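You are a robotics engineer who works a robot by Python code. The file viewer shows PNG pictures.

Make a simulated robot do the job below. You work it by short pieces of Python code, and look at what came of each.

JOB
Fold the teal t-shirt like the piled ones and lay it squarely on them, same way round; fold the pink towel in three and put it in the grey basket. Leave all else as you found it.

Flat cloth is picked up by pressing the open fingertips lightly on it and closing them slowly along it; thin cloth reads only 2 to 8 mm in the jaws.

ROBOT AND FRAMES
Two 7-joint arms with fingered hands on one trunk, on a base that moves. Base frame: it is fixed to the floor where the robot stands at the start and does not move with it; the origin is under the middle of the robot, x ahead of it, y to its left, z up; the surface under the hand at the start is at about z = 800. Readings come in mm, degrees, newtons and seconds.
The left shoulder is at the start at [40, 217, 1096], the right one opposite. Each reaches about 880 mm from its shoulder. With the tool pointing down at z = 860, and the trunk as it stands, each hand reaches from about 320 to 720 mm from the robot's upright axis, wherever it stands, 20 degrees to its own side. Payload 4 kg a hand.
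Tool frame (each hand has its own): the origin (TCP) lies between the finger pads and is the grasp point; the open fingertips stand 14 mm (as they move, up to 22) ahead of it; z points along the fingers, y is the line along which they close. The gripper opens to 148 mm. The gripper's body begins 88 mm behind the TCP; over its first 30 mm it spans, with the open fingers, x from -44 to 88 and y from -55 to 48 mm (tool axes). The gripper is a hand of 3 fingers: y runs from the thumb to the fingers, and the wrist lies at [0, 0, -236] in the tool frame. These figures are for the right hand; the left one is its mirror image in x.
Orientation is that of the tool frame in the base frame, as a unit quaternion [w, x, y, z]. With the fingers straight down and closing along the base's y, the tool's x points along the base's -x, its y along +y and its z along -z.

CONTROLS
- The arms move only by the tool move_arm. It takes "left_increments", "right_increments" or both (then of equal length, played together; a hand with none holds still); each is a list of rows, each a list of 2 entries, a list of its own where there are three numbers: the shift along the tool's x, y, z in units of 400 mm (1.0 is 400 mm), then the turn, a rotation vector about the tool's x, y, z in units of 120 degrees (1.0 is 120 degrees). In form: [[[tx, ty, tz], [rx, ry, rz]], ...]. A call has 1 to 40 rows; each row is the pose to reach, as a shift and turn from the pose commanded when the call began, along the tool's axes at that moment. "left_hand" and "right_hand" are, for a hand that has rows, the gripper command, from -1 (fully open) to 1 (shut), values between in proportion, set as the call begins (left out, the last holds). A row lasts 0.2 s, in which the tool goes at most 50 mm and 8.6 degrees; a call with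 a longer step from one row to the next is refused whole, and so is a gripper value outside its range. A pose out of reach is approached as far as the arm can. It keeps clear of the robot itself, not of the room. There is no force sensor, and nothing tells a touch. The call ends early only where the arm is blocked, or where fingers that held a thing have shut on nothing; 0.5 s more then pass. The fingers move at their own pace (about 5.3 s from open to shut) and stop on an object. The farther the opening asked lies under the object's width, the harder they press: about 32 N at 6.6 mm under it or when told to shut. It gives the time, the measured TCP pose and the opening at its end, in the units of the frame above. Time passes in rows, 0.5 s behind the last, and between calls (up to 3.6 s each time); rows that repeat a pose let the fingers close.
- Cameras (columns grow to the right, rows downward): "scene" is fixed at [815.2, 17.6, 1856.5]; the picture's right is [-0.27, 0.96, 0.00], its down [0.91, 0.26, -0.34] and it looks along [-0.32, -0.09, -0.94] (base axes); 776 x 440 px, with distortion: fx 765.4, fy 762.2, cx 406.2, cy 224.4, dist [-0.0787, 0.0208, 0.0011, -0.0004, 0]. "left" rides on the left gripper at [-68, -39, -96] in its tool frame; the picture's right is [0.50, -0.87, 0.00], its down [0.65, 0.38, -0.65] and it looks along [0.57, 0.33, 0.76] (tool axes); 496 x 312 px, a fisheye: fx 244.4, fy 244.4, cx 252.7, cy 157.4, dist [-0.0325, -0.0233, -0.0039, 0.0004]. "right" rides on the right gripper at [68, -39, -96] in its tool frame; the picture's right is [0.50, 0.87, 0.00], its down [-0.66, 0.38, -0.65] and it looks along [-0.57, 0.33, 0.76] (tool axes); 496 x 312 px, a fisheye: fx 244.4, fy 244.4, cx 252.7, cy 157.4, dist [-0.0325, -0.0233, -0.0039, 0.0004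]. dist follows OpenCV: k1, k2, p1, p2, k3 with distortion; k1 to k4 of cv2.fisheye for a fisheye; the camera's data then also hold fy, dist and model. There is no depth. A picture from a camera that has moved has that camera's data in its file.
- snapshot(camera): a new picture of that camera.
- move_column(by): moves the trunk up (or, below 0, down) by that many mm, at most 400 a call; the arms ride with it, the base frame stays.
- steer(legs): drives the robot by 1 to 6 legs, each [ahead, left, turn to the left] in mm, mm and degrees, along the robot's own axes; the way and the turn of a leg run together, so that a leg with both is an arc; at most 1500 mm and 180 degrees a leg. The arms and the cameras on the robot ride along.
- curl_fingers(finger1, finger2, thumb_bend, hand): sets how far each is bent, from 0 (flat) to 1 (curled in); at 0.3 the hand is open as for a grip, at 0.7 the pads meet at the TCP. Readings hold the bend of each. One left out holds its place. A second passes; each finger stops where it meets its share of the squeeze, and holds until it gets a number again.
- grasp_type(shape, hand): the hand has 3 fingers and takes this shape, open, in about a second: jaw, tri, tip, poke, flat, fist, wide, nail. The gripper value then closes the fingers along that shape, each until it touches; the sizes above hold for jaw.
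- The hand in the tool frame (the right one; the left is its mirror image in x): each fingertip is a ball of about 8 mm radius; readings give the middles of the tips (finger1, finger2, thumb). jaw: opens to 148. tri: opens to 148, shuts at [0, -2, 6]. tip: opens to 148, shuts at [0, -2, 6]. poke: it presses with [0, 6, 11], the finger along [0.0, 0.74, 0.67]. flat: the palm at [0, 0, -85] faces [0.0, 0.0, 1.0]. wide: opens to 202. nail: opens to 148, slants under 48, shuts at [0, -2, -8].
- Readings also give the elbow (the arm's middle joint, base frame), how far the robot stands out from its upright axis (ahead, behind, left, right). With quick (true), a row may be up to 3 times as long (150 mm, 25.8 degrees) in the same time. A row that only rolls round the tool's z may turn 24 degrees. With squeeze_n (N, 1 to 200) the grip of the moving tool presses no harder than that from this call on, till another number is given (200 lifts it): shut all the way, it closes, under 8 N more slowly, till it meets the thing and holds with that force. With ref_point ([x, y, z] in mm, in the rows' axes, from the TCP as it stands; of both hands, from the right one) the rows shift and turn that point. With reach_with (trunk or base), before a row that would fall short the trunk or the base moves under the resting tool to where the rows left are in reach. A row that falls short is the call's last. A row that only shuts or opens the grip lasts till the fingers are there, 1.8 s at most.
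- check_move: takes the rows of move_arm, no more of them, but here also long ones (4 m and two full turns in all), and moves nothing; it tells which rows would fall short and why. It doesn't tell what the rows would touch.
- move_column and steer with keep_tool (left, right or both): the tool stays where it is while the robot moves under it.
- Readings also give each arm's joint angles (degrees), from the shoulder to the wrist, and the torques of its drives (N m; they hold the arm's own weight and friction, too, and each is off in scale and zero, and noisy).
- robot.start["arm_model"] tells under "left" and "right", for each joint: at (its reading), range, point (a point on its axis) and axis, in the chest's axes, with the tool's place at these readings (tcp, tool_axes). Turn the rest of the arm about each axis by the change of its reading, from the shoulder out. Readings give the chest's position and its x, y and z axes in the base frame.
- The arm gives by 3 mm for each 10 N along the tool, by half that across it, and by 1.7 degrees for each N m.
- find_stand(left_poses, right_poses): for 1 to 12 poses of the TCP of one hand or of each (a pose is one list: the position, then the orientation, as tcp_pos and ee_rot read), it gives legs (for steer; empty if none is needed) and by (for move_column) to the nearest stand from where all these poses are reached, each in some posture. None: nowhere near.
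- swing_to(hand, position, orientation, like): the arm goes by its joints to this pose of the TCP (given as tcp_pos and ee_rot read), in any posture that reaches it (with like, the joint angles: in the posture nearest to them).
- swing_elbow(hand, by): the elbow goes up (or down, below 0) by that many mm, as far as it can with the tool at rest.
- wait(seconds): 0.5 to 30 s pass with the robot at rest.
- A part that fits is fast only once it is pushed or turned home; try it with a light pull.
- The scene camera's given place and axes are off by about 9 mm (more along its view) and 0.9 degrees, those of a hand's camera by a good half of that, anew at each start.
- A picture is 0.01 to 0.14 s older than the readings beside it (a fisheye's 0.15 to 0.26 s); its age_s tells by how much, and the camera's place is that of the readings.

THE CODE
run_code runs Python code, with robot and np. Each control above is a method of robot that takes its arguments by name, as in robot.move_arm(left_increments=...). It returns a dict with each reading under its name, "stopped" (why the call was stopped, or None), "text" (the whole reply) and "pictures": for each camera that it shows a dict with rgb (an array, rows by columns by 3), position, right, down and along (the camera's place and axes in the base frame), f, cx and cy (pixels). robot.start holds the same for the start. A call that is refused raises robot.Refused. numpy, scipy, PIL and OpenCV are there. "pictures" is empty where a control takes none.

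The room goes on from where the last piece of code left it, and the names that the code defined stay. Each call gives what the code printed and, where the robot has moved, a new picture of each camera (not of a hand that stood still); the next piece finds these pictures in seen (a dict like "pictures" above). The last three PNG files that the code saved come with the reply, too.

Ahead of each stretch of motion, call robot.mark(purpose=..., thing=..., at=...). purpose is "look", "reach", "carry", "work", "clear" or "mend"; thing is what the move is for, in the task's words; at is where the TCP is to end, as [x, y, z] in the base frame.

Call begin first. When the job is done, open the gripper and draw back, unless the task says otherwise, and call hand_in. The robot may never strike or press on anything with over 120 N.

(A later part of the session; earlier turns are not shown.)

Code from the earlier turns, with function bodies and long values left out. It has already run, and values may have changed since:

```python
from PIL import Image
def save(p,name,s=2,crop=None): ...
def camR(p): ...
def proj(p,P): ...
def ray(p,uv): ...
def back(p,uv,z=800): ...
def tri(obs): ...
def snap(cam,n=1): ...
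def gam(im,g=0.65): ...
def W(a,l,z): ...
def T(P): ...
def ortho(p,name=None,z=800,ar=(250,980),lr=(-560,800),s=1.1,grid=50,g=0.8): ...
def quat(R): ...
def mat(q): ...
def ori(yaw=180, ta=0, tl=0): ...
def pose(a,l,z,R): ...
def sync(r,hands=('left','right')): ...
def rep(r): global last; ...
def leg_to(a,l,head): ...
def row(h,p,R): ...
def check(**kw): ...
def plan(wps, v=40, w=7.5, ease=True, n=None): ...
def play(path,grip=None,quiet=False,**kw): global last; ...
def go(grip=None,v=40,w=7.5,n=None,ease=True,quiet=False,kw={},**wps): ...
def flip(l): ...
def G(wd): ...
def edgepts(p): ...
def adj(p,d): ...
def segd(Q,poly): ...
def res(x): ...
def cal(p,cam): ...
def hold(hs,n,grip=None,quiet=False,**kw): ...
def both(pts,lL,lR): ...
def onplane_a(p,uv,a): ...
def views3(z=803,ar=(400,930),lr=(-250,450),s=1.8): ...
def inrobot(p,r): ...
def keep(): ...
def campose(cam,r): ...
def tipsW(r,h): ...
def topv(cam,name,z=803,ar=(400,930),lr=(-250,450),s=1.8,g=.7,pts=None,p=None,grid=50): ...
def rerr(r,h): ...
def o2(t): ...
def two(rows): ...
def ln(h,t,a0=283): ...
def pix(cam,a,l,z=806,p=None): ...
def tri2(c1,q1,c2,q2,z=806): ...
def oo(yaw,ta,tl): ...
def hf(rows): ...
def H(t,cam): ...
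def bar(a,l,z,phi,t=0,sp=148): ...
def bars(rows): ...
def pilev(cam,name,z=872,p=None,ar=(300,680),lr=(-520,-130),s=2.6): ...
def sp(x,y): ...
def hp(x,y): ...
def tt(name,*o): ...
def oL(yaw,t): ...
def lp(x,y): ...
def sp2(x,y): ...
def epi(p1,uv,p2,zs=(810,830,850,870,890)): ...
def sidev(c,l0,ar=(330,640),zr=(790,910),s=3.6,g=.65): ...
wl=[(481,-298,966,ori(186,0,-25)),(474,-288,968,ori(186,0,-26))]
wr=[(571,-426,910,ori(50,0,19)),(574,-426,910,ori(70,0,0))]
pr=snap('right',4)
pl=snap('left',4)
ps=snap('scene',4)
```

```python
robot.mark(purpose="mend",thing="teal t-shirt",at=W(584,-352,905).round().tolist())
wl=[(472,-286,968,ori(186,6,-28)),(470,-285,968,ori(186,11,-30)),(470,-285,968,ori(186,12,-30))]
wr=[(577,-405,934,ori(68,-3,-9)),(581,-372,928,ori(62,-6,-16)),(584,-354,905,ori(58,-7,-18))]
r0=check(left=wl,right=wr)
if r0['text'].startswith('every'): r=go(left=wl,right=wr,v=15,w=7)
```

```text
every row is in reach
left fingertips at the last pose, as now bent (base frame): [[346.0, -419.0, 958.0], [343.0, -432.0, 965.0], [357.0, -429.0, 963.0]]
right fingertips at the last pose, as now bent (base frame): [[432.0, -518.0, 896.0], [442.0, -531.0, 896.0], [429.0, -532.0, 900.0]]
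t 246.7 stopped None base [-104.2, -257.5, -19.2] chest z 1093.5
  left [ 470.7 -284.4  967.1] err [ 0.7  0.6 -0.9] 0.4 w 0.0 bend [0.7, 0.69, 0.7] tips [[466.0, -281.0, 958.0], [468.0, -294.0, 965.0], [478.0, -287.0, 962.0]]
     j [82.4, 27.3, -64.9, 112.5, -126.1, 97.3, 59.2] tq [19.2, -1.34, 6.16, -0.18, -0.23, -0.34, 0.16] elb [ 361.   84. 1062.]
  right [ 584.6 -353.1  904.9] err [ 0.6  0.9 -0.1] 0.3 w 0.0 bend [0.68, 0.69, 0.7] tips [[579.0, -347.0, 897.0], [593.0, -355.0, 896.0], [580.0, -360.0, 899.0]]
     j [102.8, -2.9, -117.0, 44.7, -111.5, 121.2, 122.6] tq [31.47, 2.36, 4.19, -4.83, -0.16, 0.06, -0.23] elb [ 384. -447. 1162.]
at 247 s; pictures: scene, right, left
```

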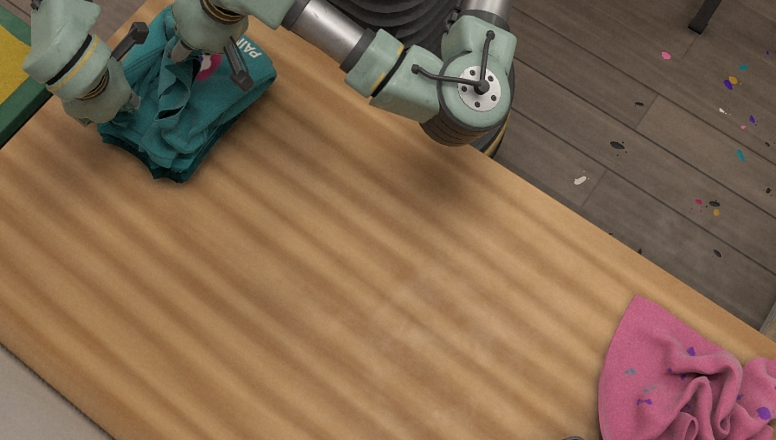

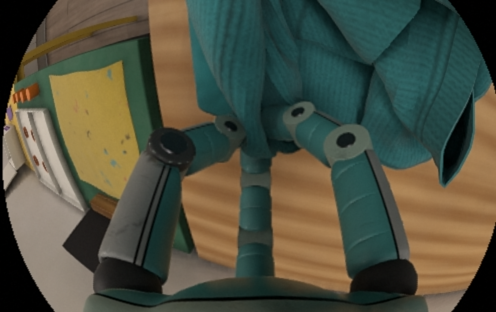

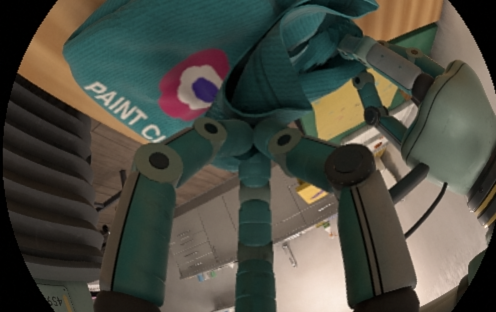

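```python
keep()
pr=snap('right',4); pl=snap('left',4); ps=snap('scene',4)
save(gam(pr['rgb'],.65),'r.png',2.6)
topv('right','l.png',z=872,ar=(420,660),lr=(-490,-250),s=4,p=pr,g=.6)
pilev('scene','s.png',z=870,p=ps)
```

```text
at 247 s; pictures: r.png, l.png, s.png
```

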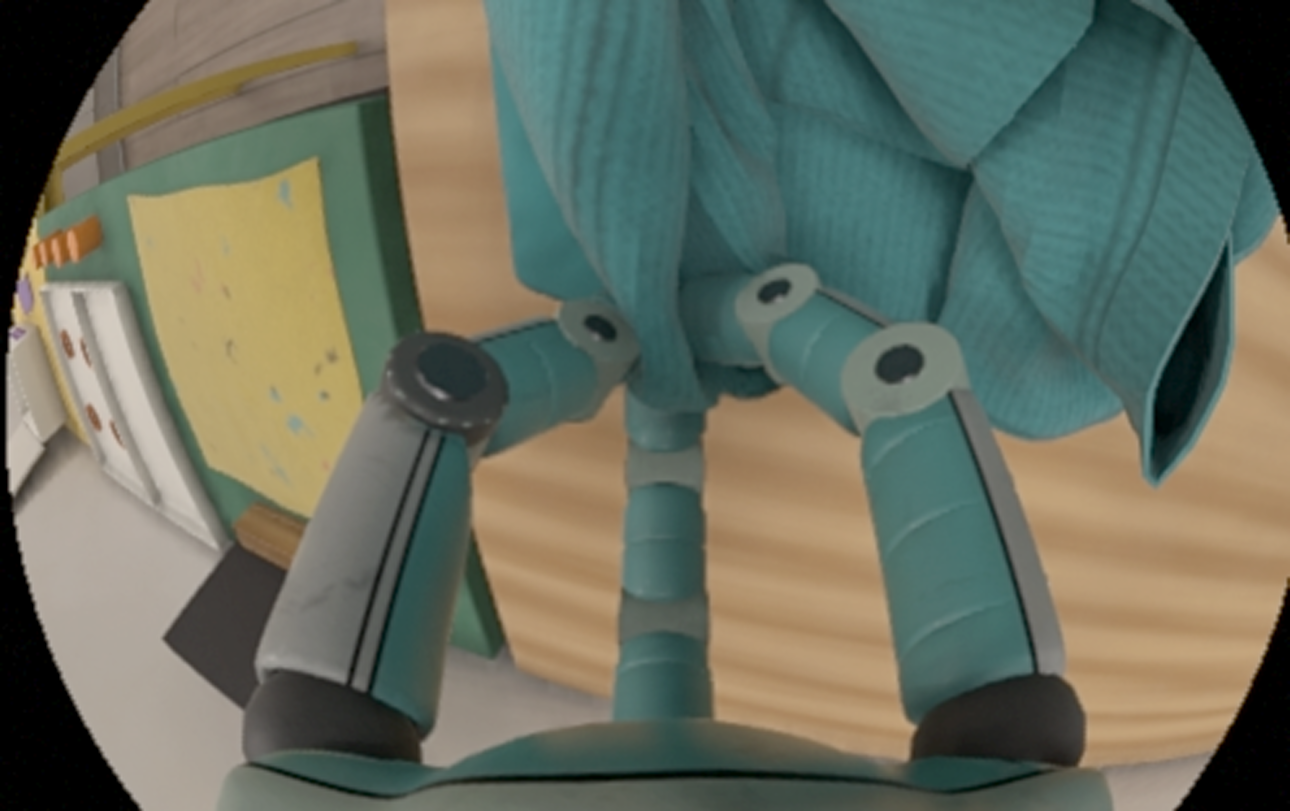

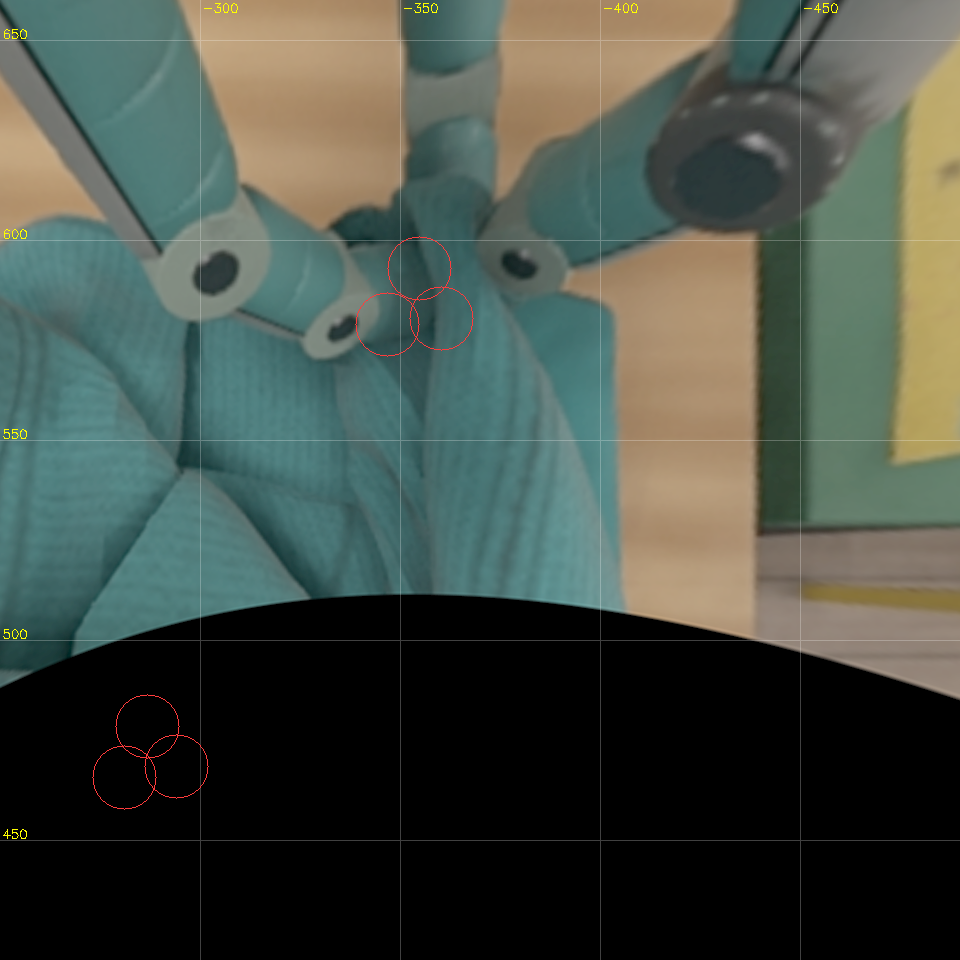

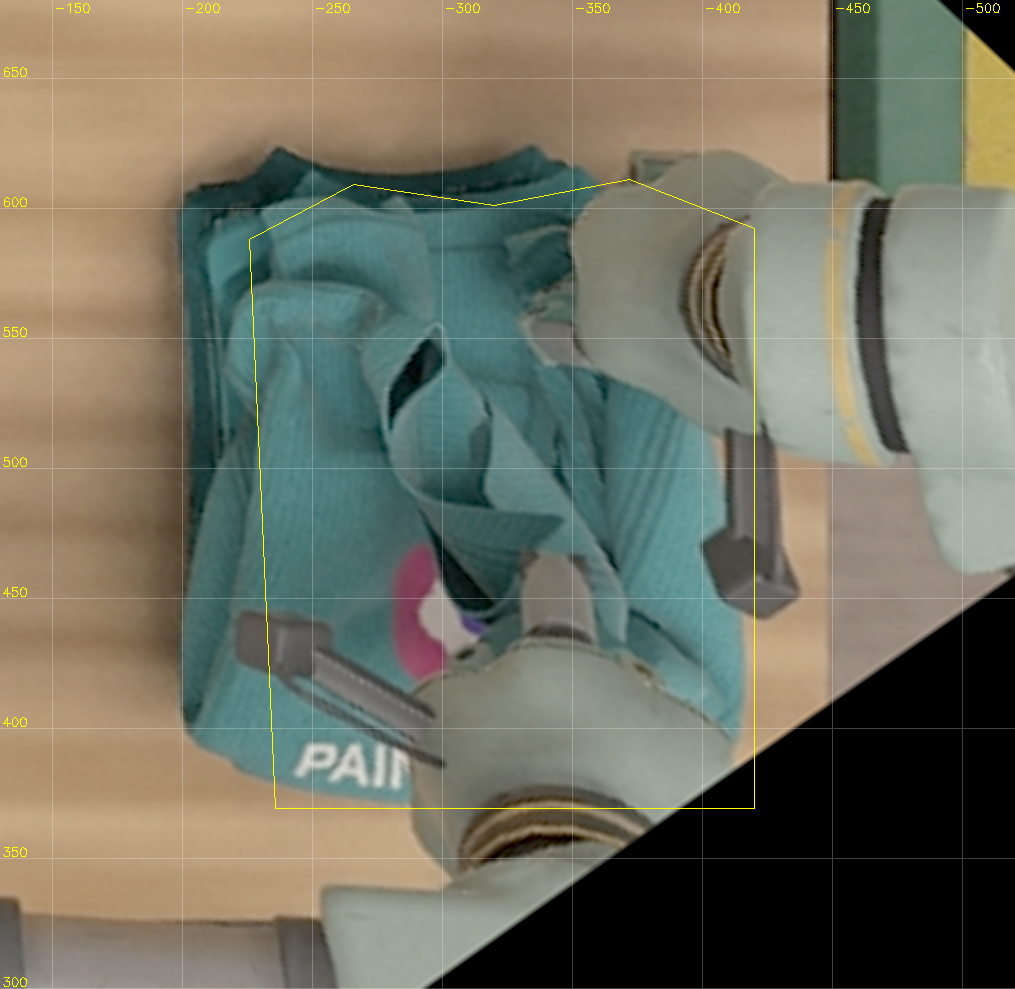

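```python
robot.mark(purpose="mend",thing="teal t-shirt",at=W(583,-360,888).round().tolist())
go(right=[(583,-360,888,ori(58,-5,-14))],v=10,quiet=True)
robot.mark(purpose="clear",thing="teal t-shirt",at=W(555,-470,975).round().tolist())
go(right=[(583,-359,892,ori(58,-5,-12))],n=5,ease=False,grip=G(32),quiet=True)
r=go(right=[(583,-358,925,ori(62,-3,-8)),(572,-410,965,ori(85,0,0)),(555,-480,975,ori(110,0,8))],v=[18,35,40],w=8)
```

```text
t 252.1 stopped None base [-104.2, -257.5, -19.2] chest z 1093.5
  left [ 470.3 -285.5  967.7] err [ 0.3 -0.5 -0.3] 0.4 w 0.0 bend [0.7, 0.69, 0.7] tips [[465.0, -282.0, 959.0], [468.0, -295.0, 965.0], [478.0, -288.0, 963.0]]
     j [82.4, 27.2, -64.9, 112.4, -126.1, 97.3, 59.2] tq [18.68, -1.44, 6.64, -0.06, -0.22, -0.4, 0.06] elb [ 361.   84. 1062.]
  right [ 555.  -481.2  975.2] err [ 0.  -1.2  0.2] 0.2 w 30.6 bend [0.62, 0.62, 0.62] tips [[532.0, -477.0, 969.0], [570.0, -463.0, 971.0], [563.0, -503.0, 966.0]]
     j [109.8, 35.5, -102.8, 79.7, -101.3, 104.4, 79.7] tq [27.51, -2.15, 6.58, -3.35, -0.02, 0.01, -0.09] elb [ 326. -680. 1195.]
at 252 s; pictures: scene, right
```

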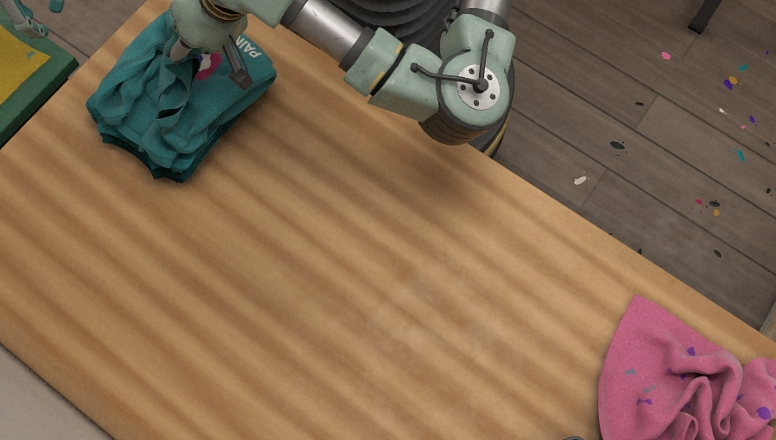

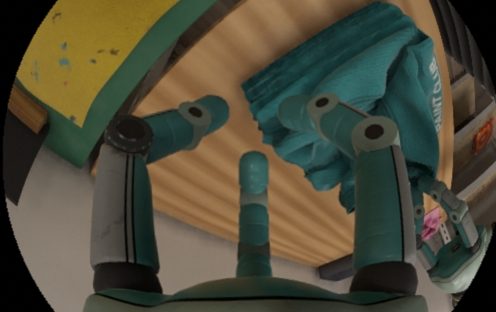

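```python
keep()
pr=snap('right',4); pl=snap('left',4); ps=snap('scene',4)
save(gam(pr['rgb'],.65),'r.png',2.6)
save(gam(pl['rgb'],.65),'l.png',2.4)
pilev('scene','s.png',z=870,p=ps)
```

```text
at 252 s; pictures: r.png, l.png, s.png
```

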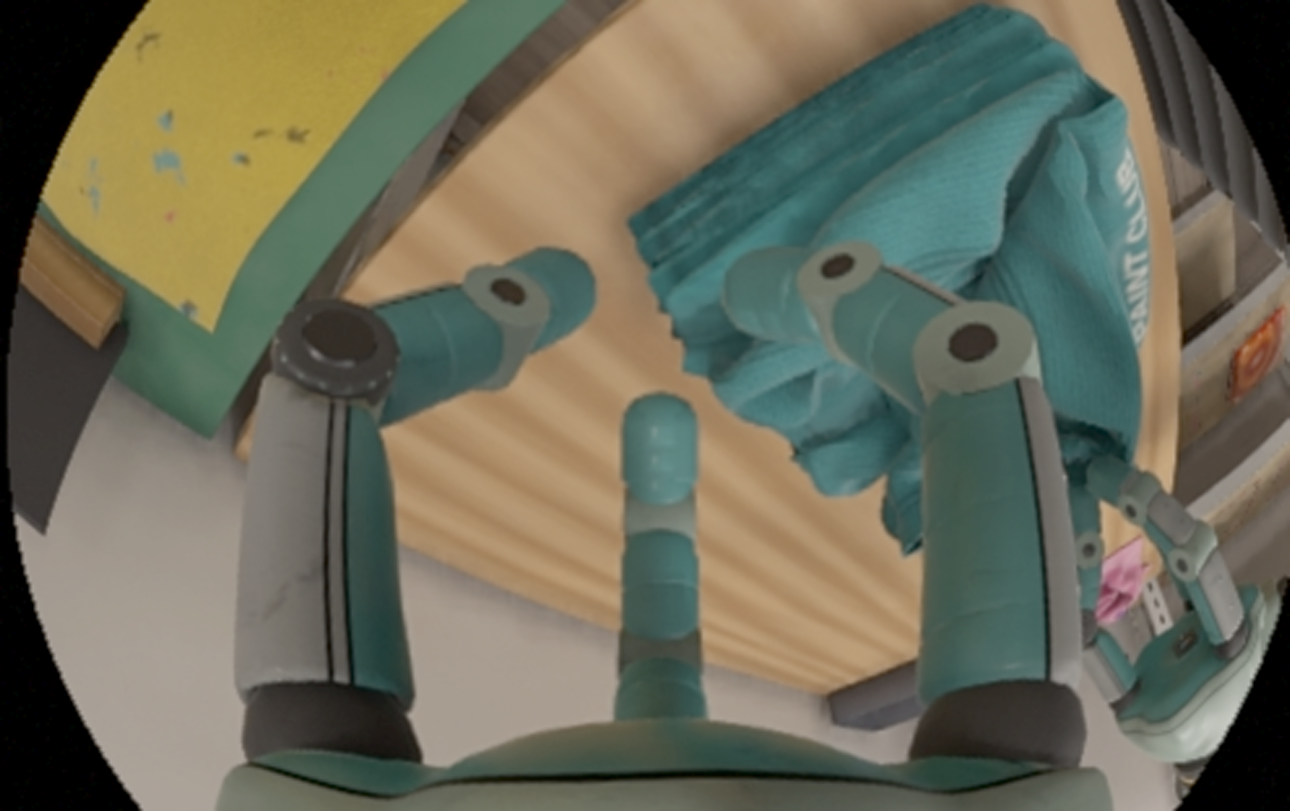

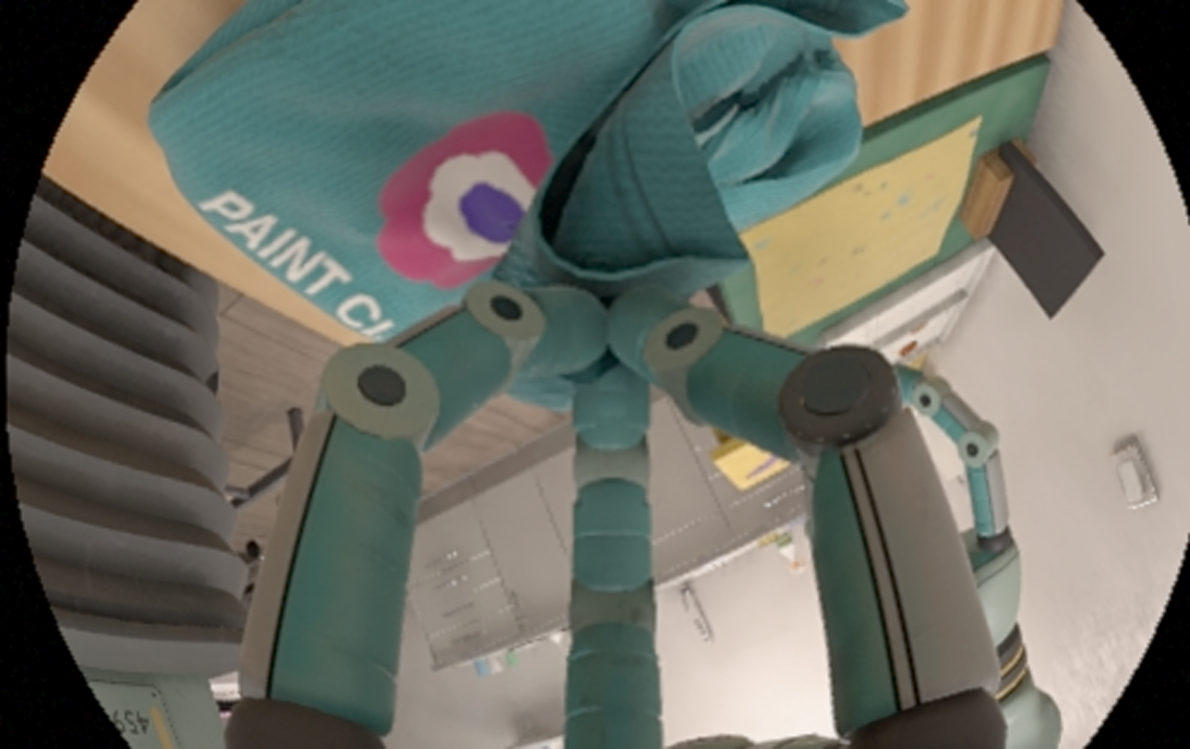

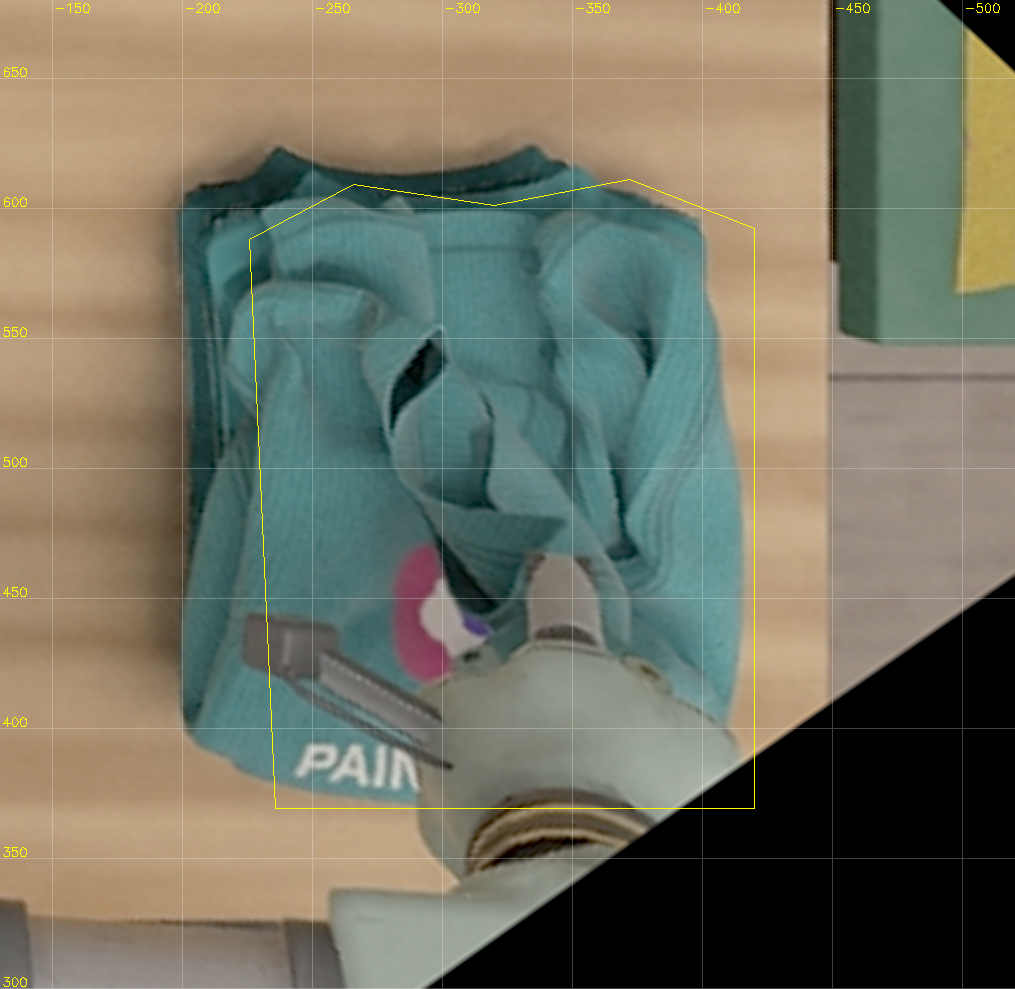

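```python
def multi(ps_,zs,ar,lr,s,name,g=.6):
    rows=[]
    for z in zs:
        rows.append(np.concatenate([ortho(cal(p,c),None,z=z,ar=ar,lr=lr,s=s,g=g,grid=20) for c,p in ps_],1))
    Image.fromarray(np.concatenate(rows,0)).save(name)
multi([('scene',ps),('left',pl),('right',pr)],[875,890],(490,620),(-425,-305),3.6,'s.png')
save(gam(pl['rgb'],.6),'l.png',8,crop=(260,0,390,110))
save(gam(pr['rgb'],.6),'r.png',6,crop=(230,20,440,220))
```

```text
at 252 s; pictures: s.png, l.png, r.png
```

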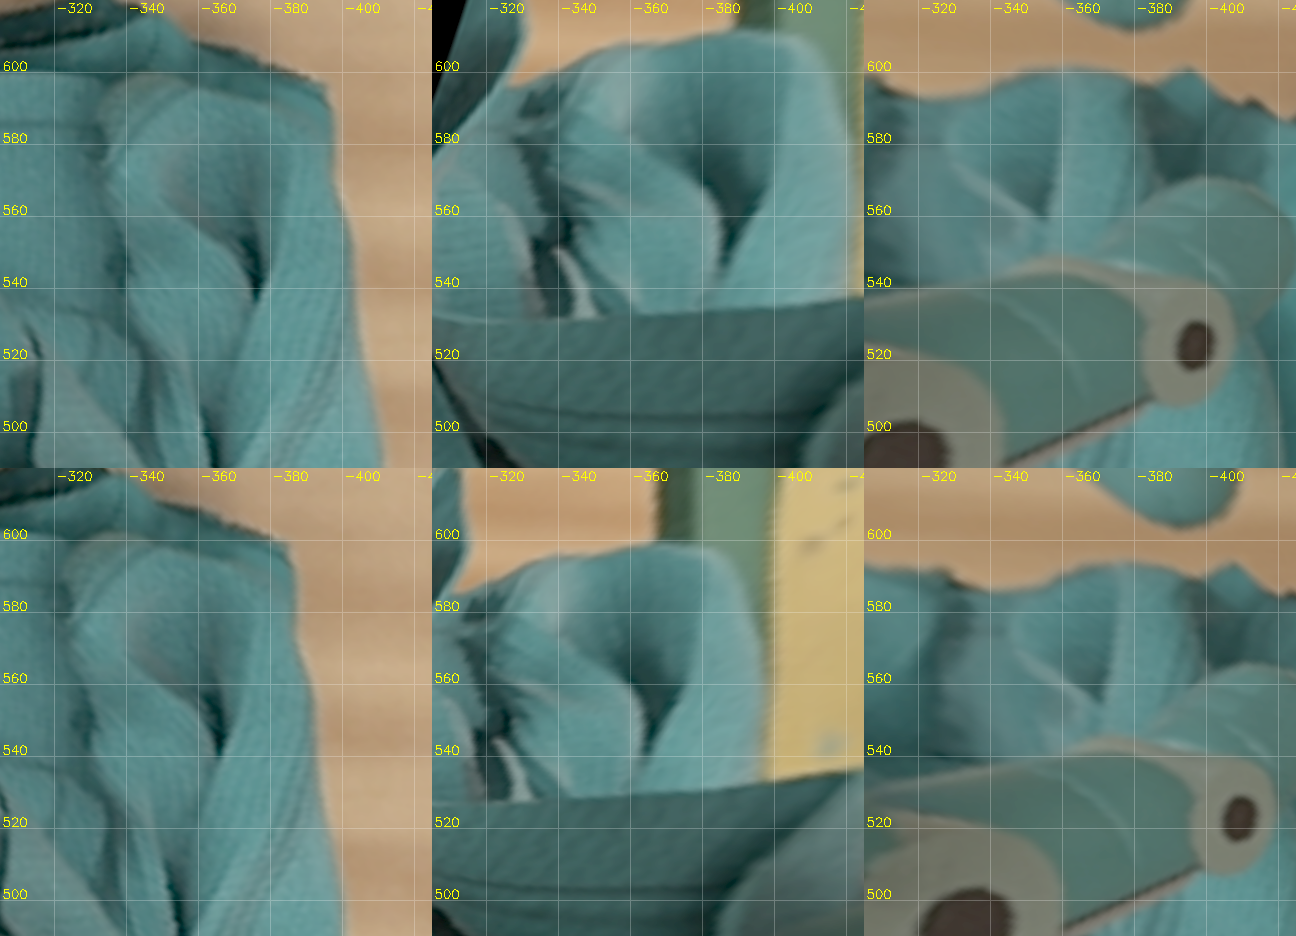

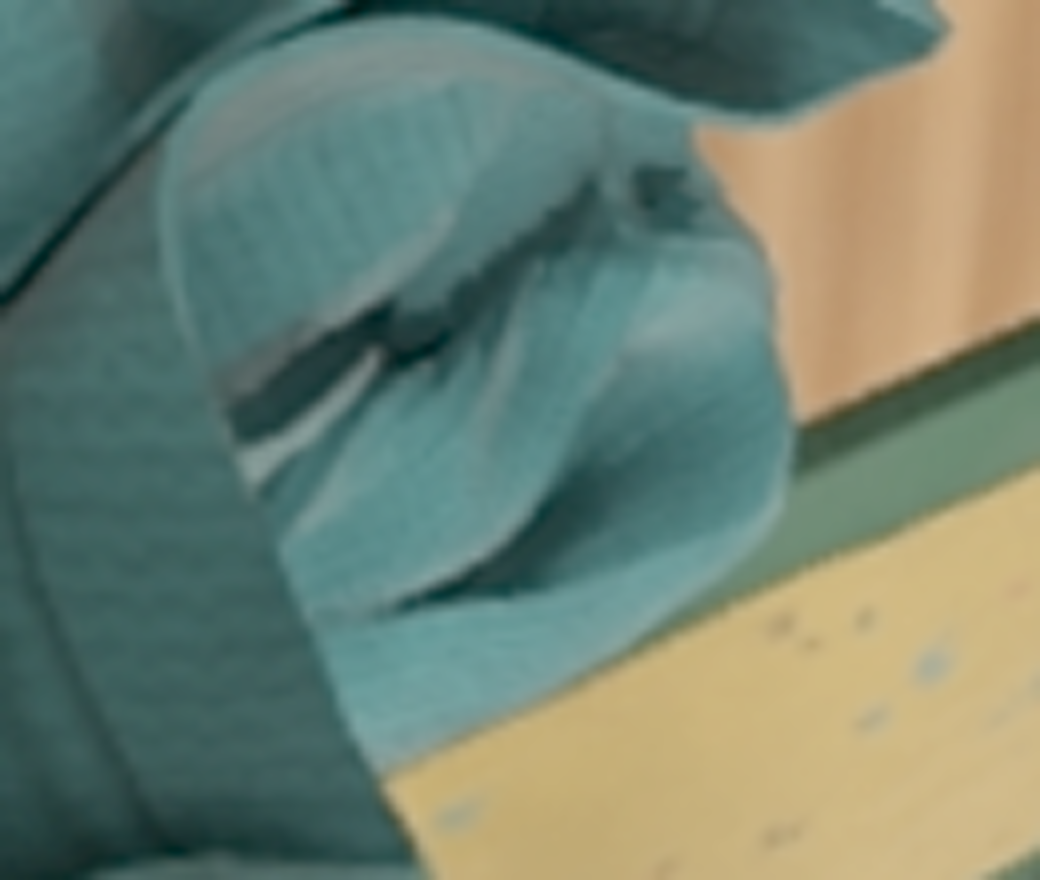

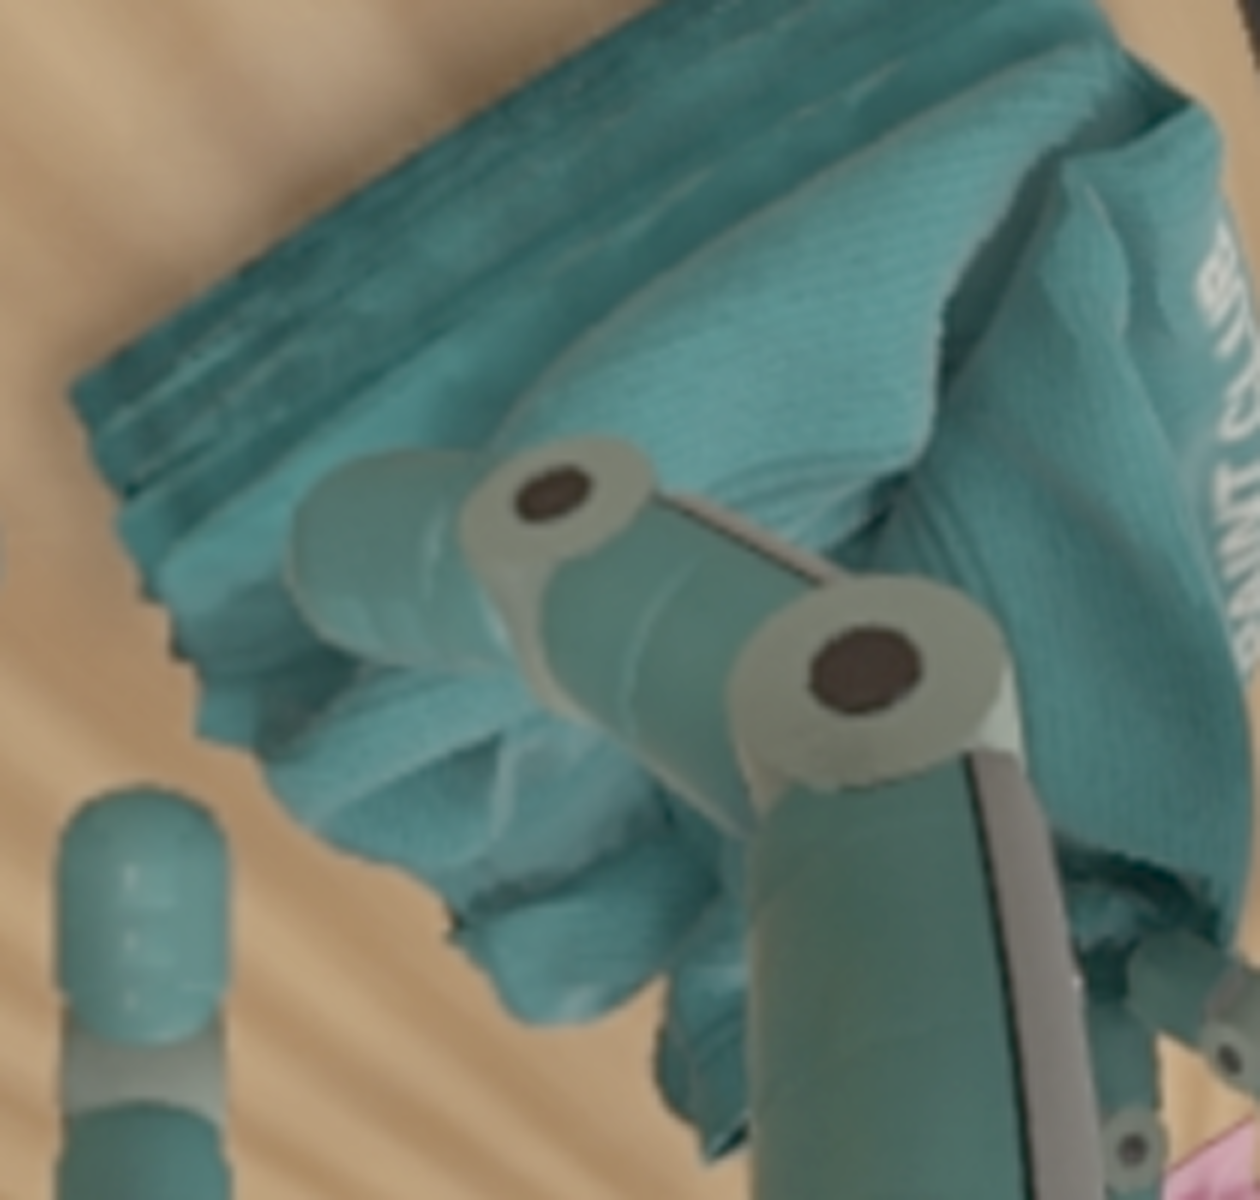

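```python
robot.mark(purpose="mend",thing="teal t-shirt",at=W(570,-396,897).round().tolist())
wl=[(512,-330,962,ori(190,6,-20)),(552,-376,930,ori(196,2,-7)),(570,-396,898,ori(200,0,0))]
wr=[(530,-520,985,ori(120,0,12)),(505,-550,990,ori(130,0,16)),(495,-560,990,ori(135,0,18))]
r0=check(left=wl,right=wr)
if r0['text'].startswith('every'): r=go(left=wl,right=wr,v=[28,24,16])
```

```text
every row is in reach
left fingertips at the last pose, as now bent (base frame): [[401.0, -554.0, 893.0], [404.0, -569.0, 891.0], [414.0, -562.0, 891.0]]
right fingertips at the last pose, as now bent (base frame): [[260.0, -688.0, 983.0], [296.0, -672.0, 991.0], [294.0, -711.0, 979.0]]
t 255.2 stopped None base [-104.2, -257.5, -19.2] chest z 1093.5
  left [ 572.2 -398.2  897.1] err [ 2.2 -2.2 -0.9] 0.3 w 0.0 bend [0.7, 0.69, 0.7] tips [[564.0, -393.0, 892.0], [570.0, -407.0, 889.0], [578.0, -396.0, 890.0]]
     j [94.7, -19.7, -91.0, 28.4, -122.9, 113.2, 30.8] tq [21.15, 0.05, 2.72, -0.96, -0.19, -0.22, 0.18] elb [ 360. -210. 1121.]
  right [ 495.2 -560.3  990.3] err [ 0.2 -0.3  0.3] 0.2 w 30.6 bend [0.62, 0.62, 0.62] tips [[473.0, -564.0, 982.0], [501.0, -537.0, 990.0], [512.0, -575.0, 979.0]]
     j [111.8, 54.2, -100.5, 91.0, -95.7, 103.9, 49.2] tq [21.53, -4.78, 7.76, -2.78, 0.3, -0.07, -0.17] elb [ 251. -771. 1178.]
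at 255 s; pictures: scene, right, left
```

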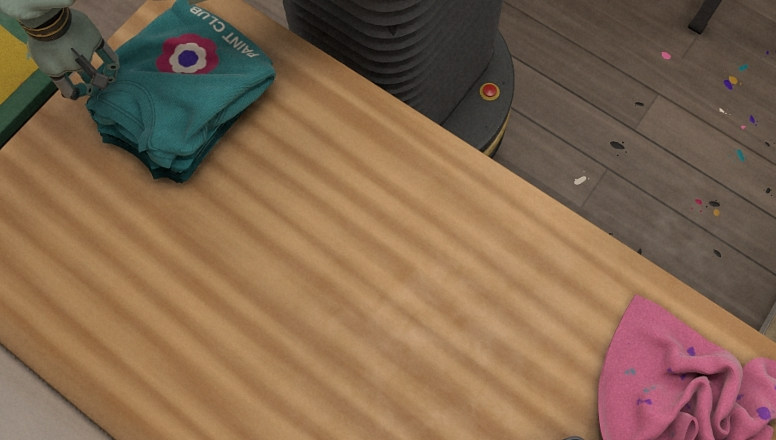

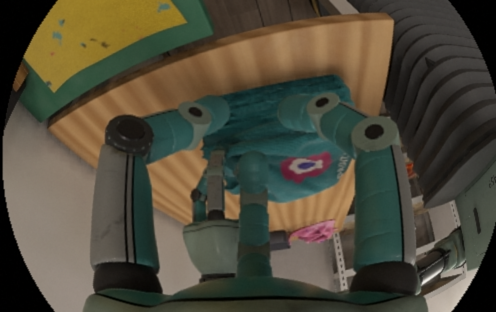

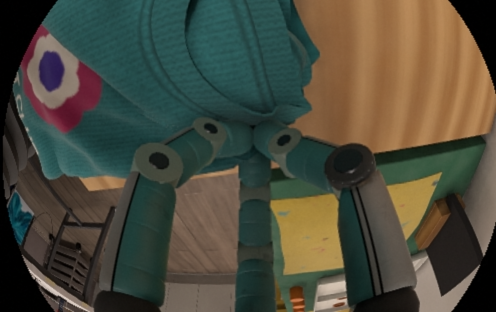

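```python
keep()
pr=snap('right',4); pl=snap('left',4); ps=snap('scene',4)
save(gam(pr['rgb'],.65),'r.png',2.6)
save(gam(pl['rgb'],.65),'l.png',2.4)
pilev('scene','s.png',z=880,p=ps)
```

```text
at 255 s; pictures: r.png, l.png, s.png
```

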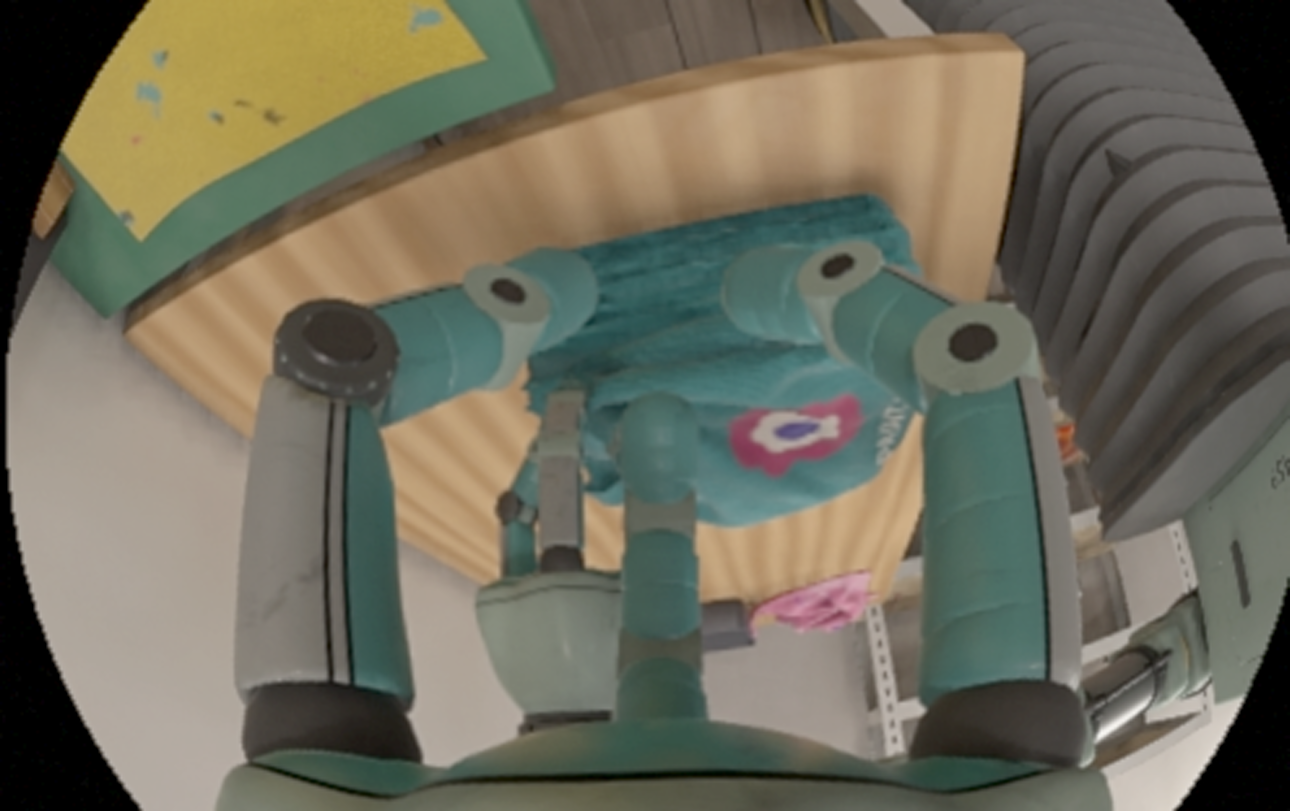

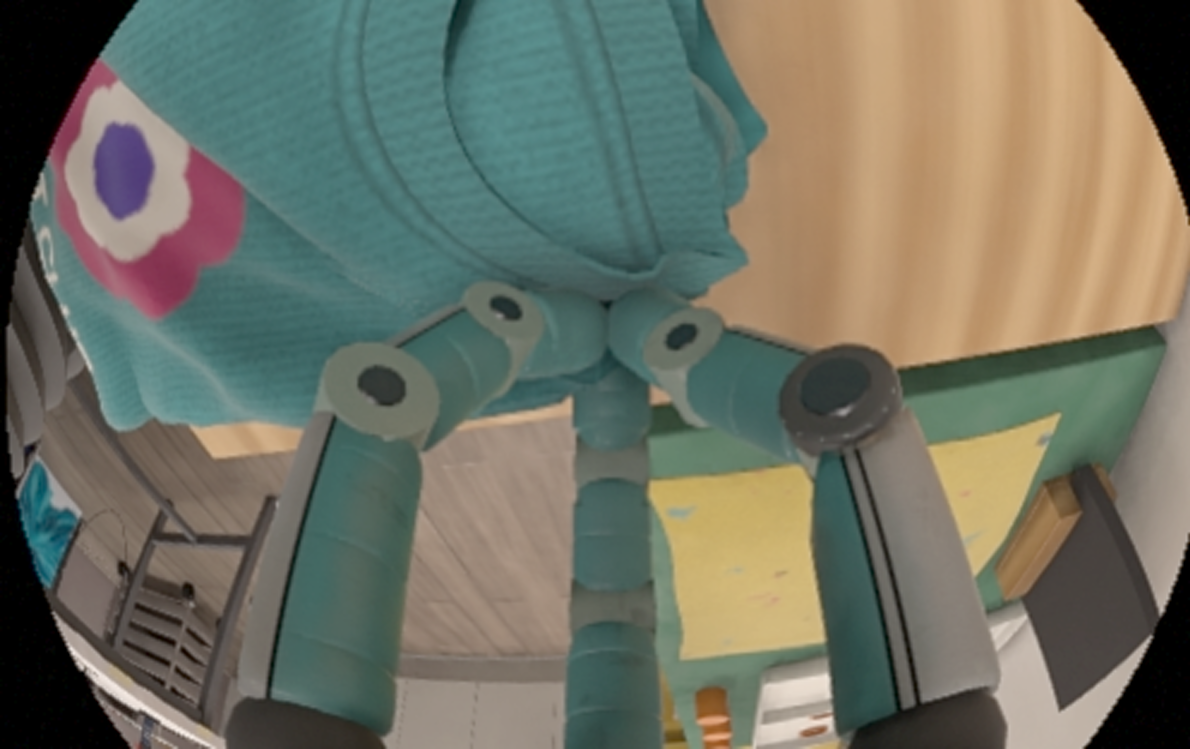

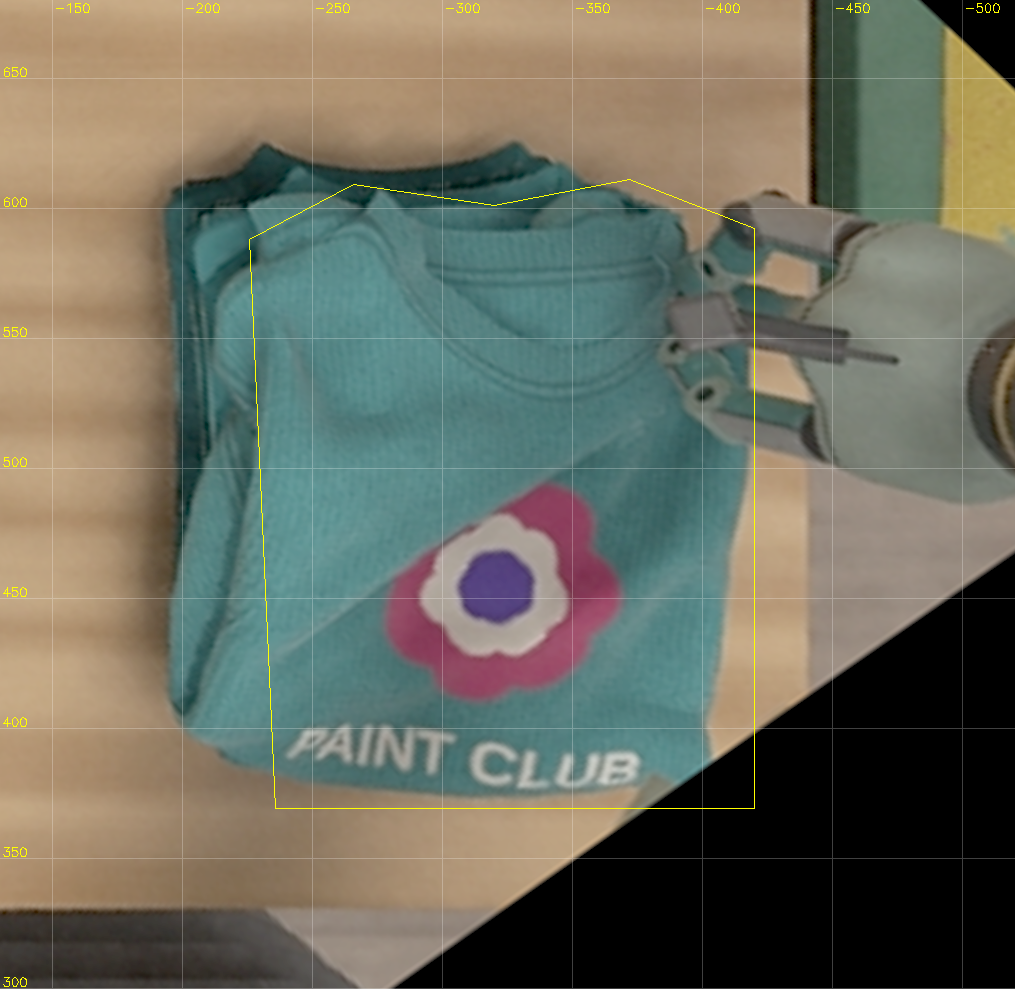

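```python
robot.mark(purpose="clear",thing="teal t-shirt",at=W(440,-170,985).round().tolist())
go(left=[(568,-394,893,ori(200))],n=1,quiet=True)
go(left=[(568,-394,897,ori(200))],n=5,ease=False,grip=G(34),quiet=True)
r=go(left=[(565,-390,935,ori(200)),(510,-290,985,ori(205,0,-3)),(440,-165,990,ori(210,0,-6))],v=[20,42,42],grip=G(50))
```

```text
t 262.2 stopped None base [-104.2, -257.5, -19.2] chest z 1094.4
  left [ 440.3 -164.4  990.1] err [0.3 0.6 0.1] 0.3 w 50.2 bend [0.57, 0.56, 0.57] tips [[412.0, -148.0, 982.0], [440.0, -199.0, 987.0], [469.0, -149.0, 983.0]]
     j [97.4, 32.4, -75.1, 106.9, -120.6, 124.8, 63.2] tq [17.6, -1.36, 5.62, -1.71, -0.22, -0.15, 0.13] elb [ 346.  113. 1145.]
  right [ 495.5 -559.6  989.8] err [ 0.5  0.4 -0.2] 0.3 w 30.6 bend [0.62, 0.62, 0.62] tips [[474.0, -564.0, 982.0], [501.0, -537.0, 990.0], [512.0, -574.0, 979.0]]
     j [111.6, 54.2, -100.5, 90.9, -95.6, 103.7, 49.1] tq [22.23, -4.23, 7.59, -2.97, 0.24, 0.01, -0.2] elb [ 251. -771. 1177.]
at 262 s; pictures: scene, left
```

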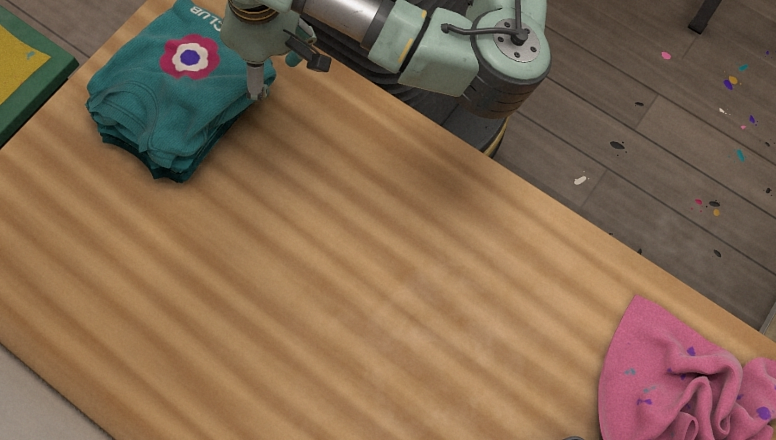

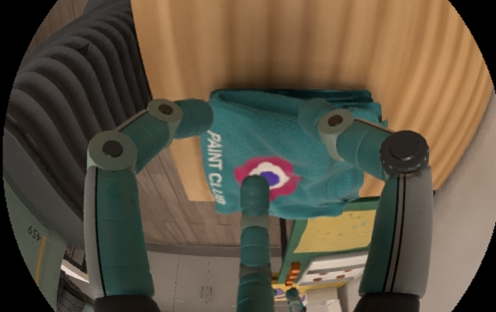

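```python
keep()
pr=snap('right',4); pl=snap('left',4); ps=snap('scene',4)
save(gam(pl['rgb'],.65),'l.png',2.6)
multi([('scene',ps),('left',pl),('right',pr)],[865,885],(340,640),(-460,-170),1.7,'r.png')
pilev('scene','s.png',z=880,p=ps)
```

```text
at 262 s; pictures: l.png, r.png, s.png
```

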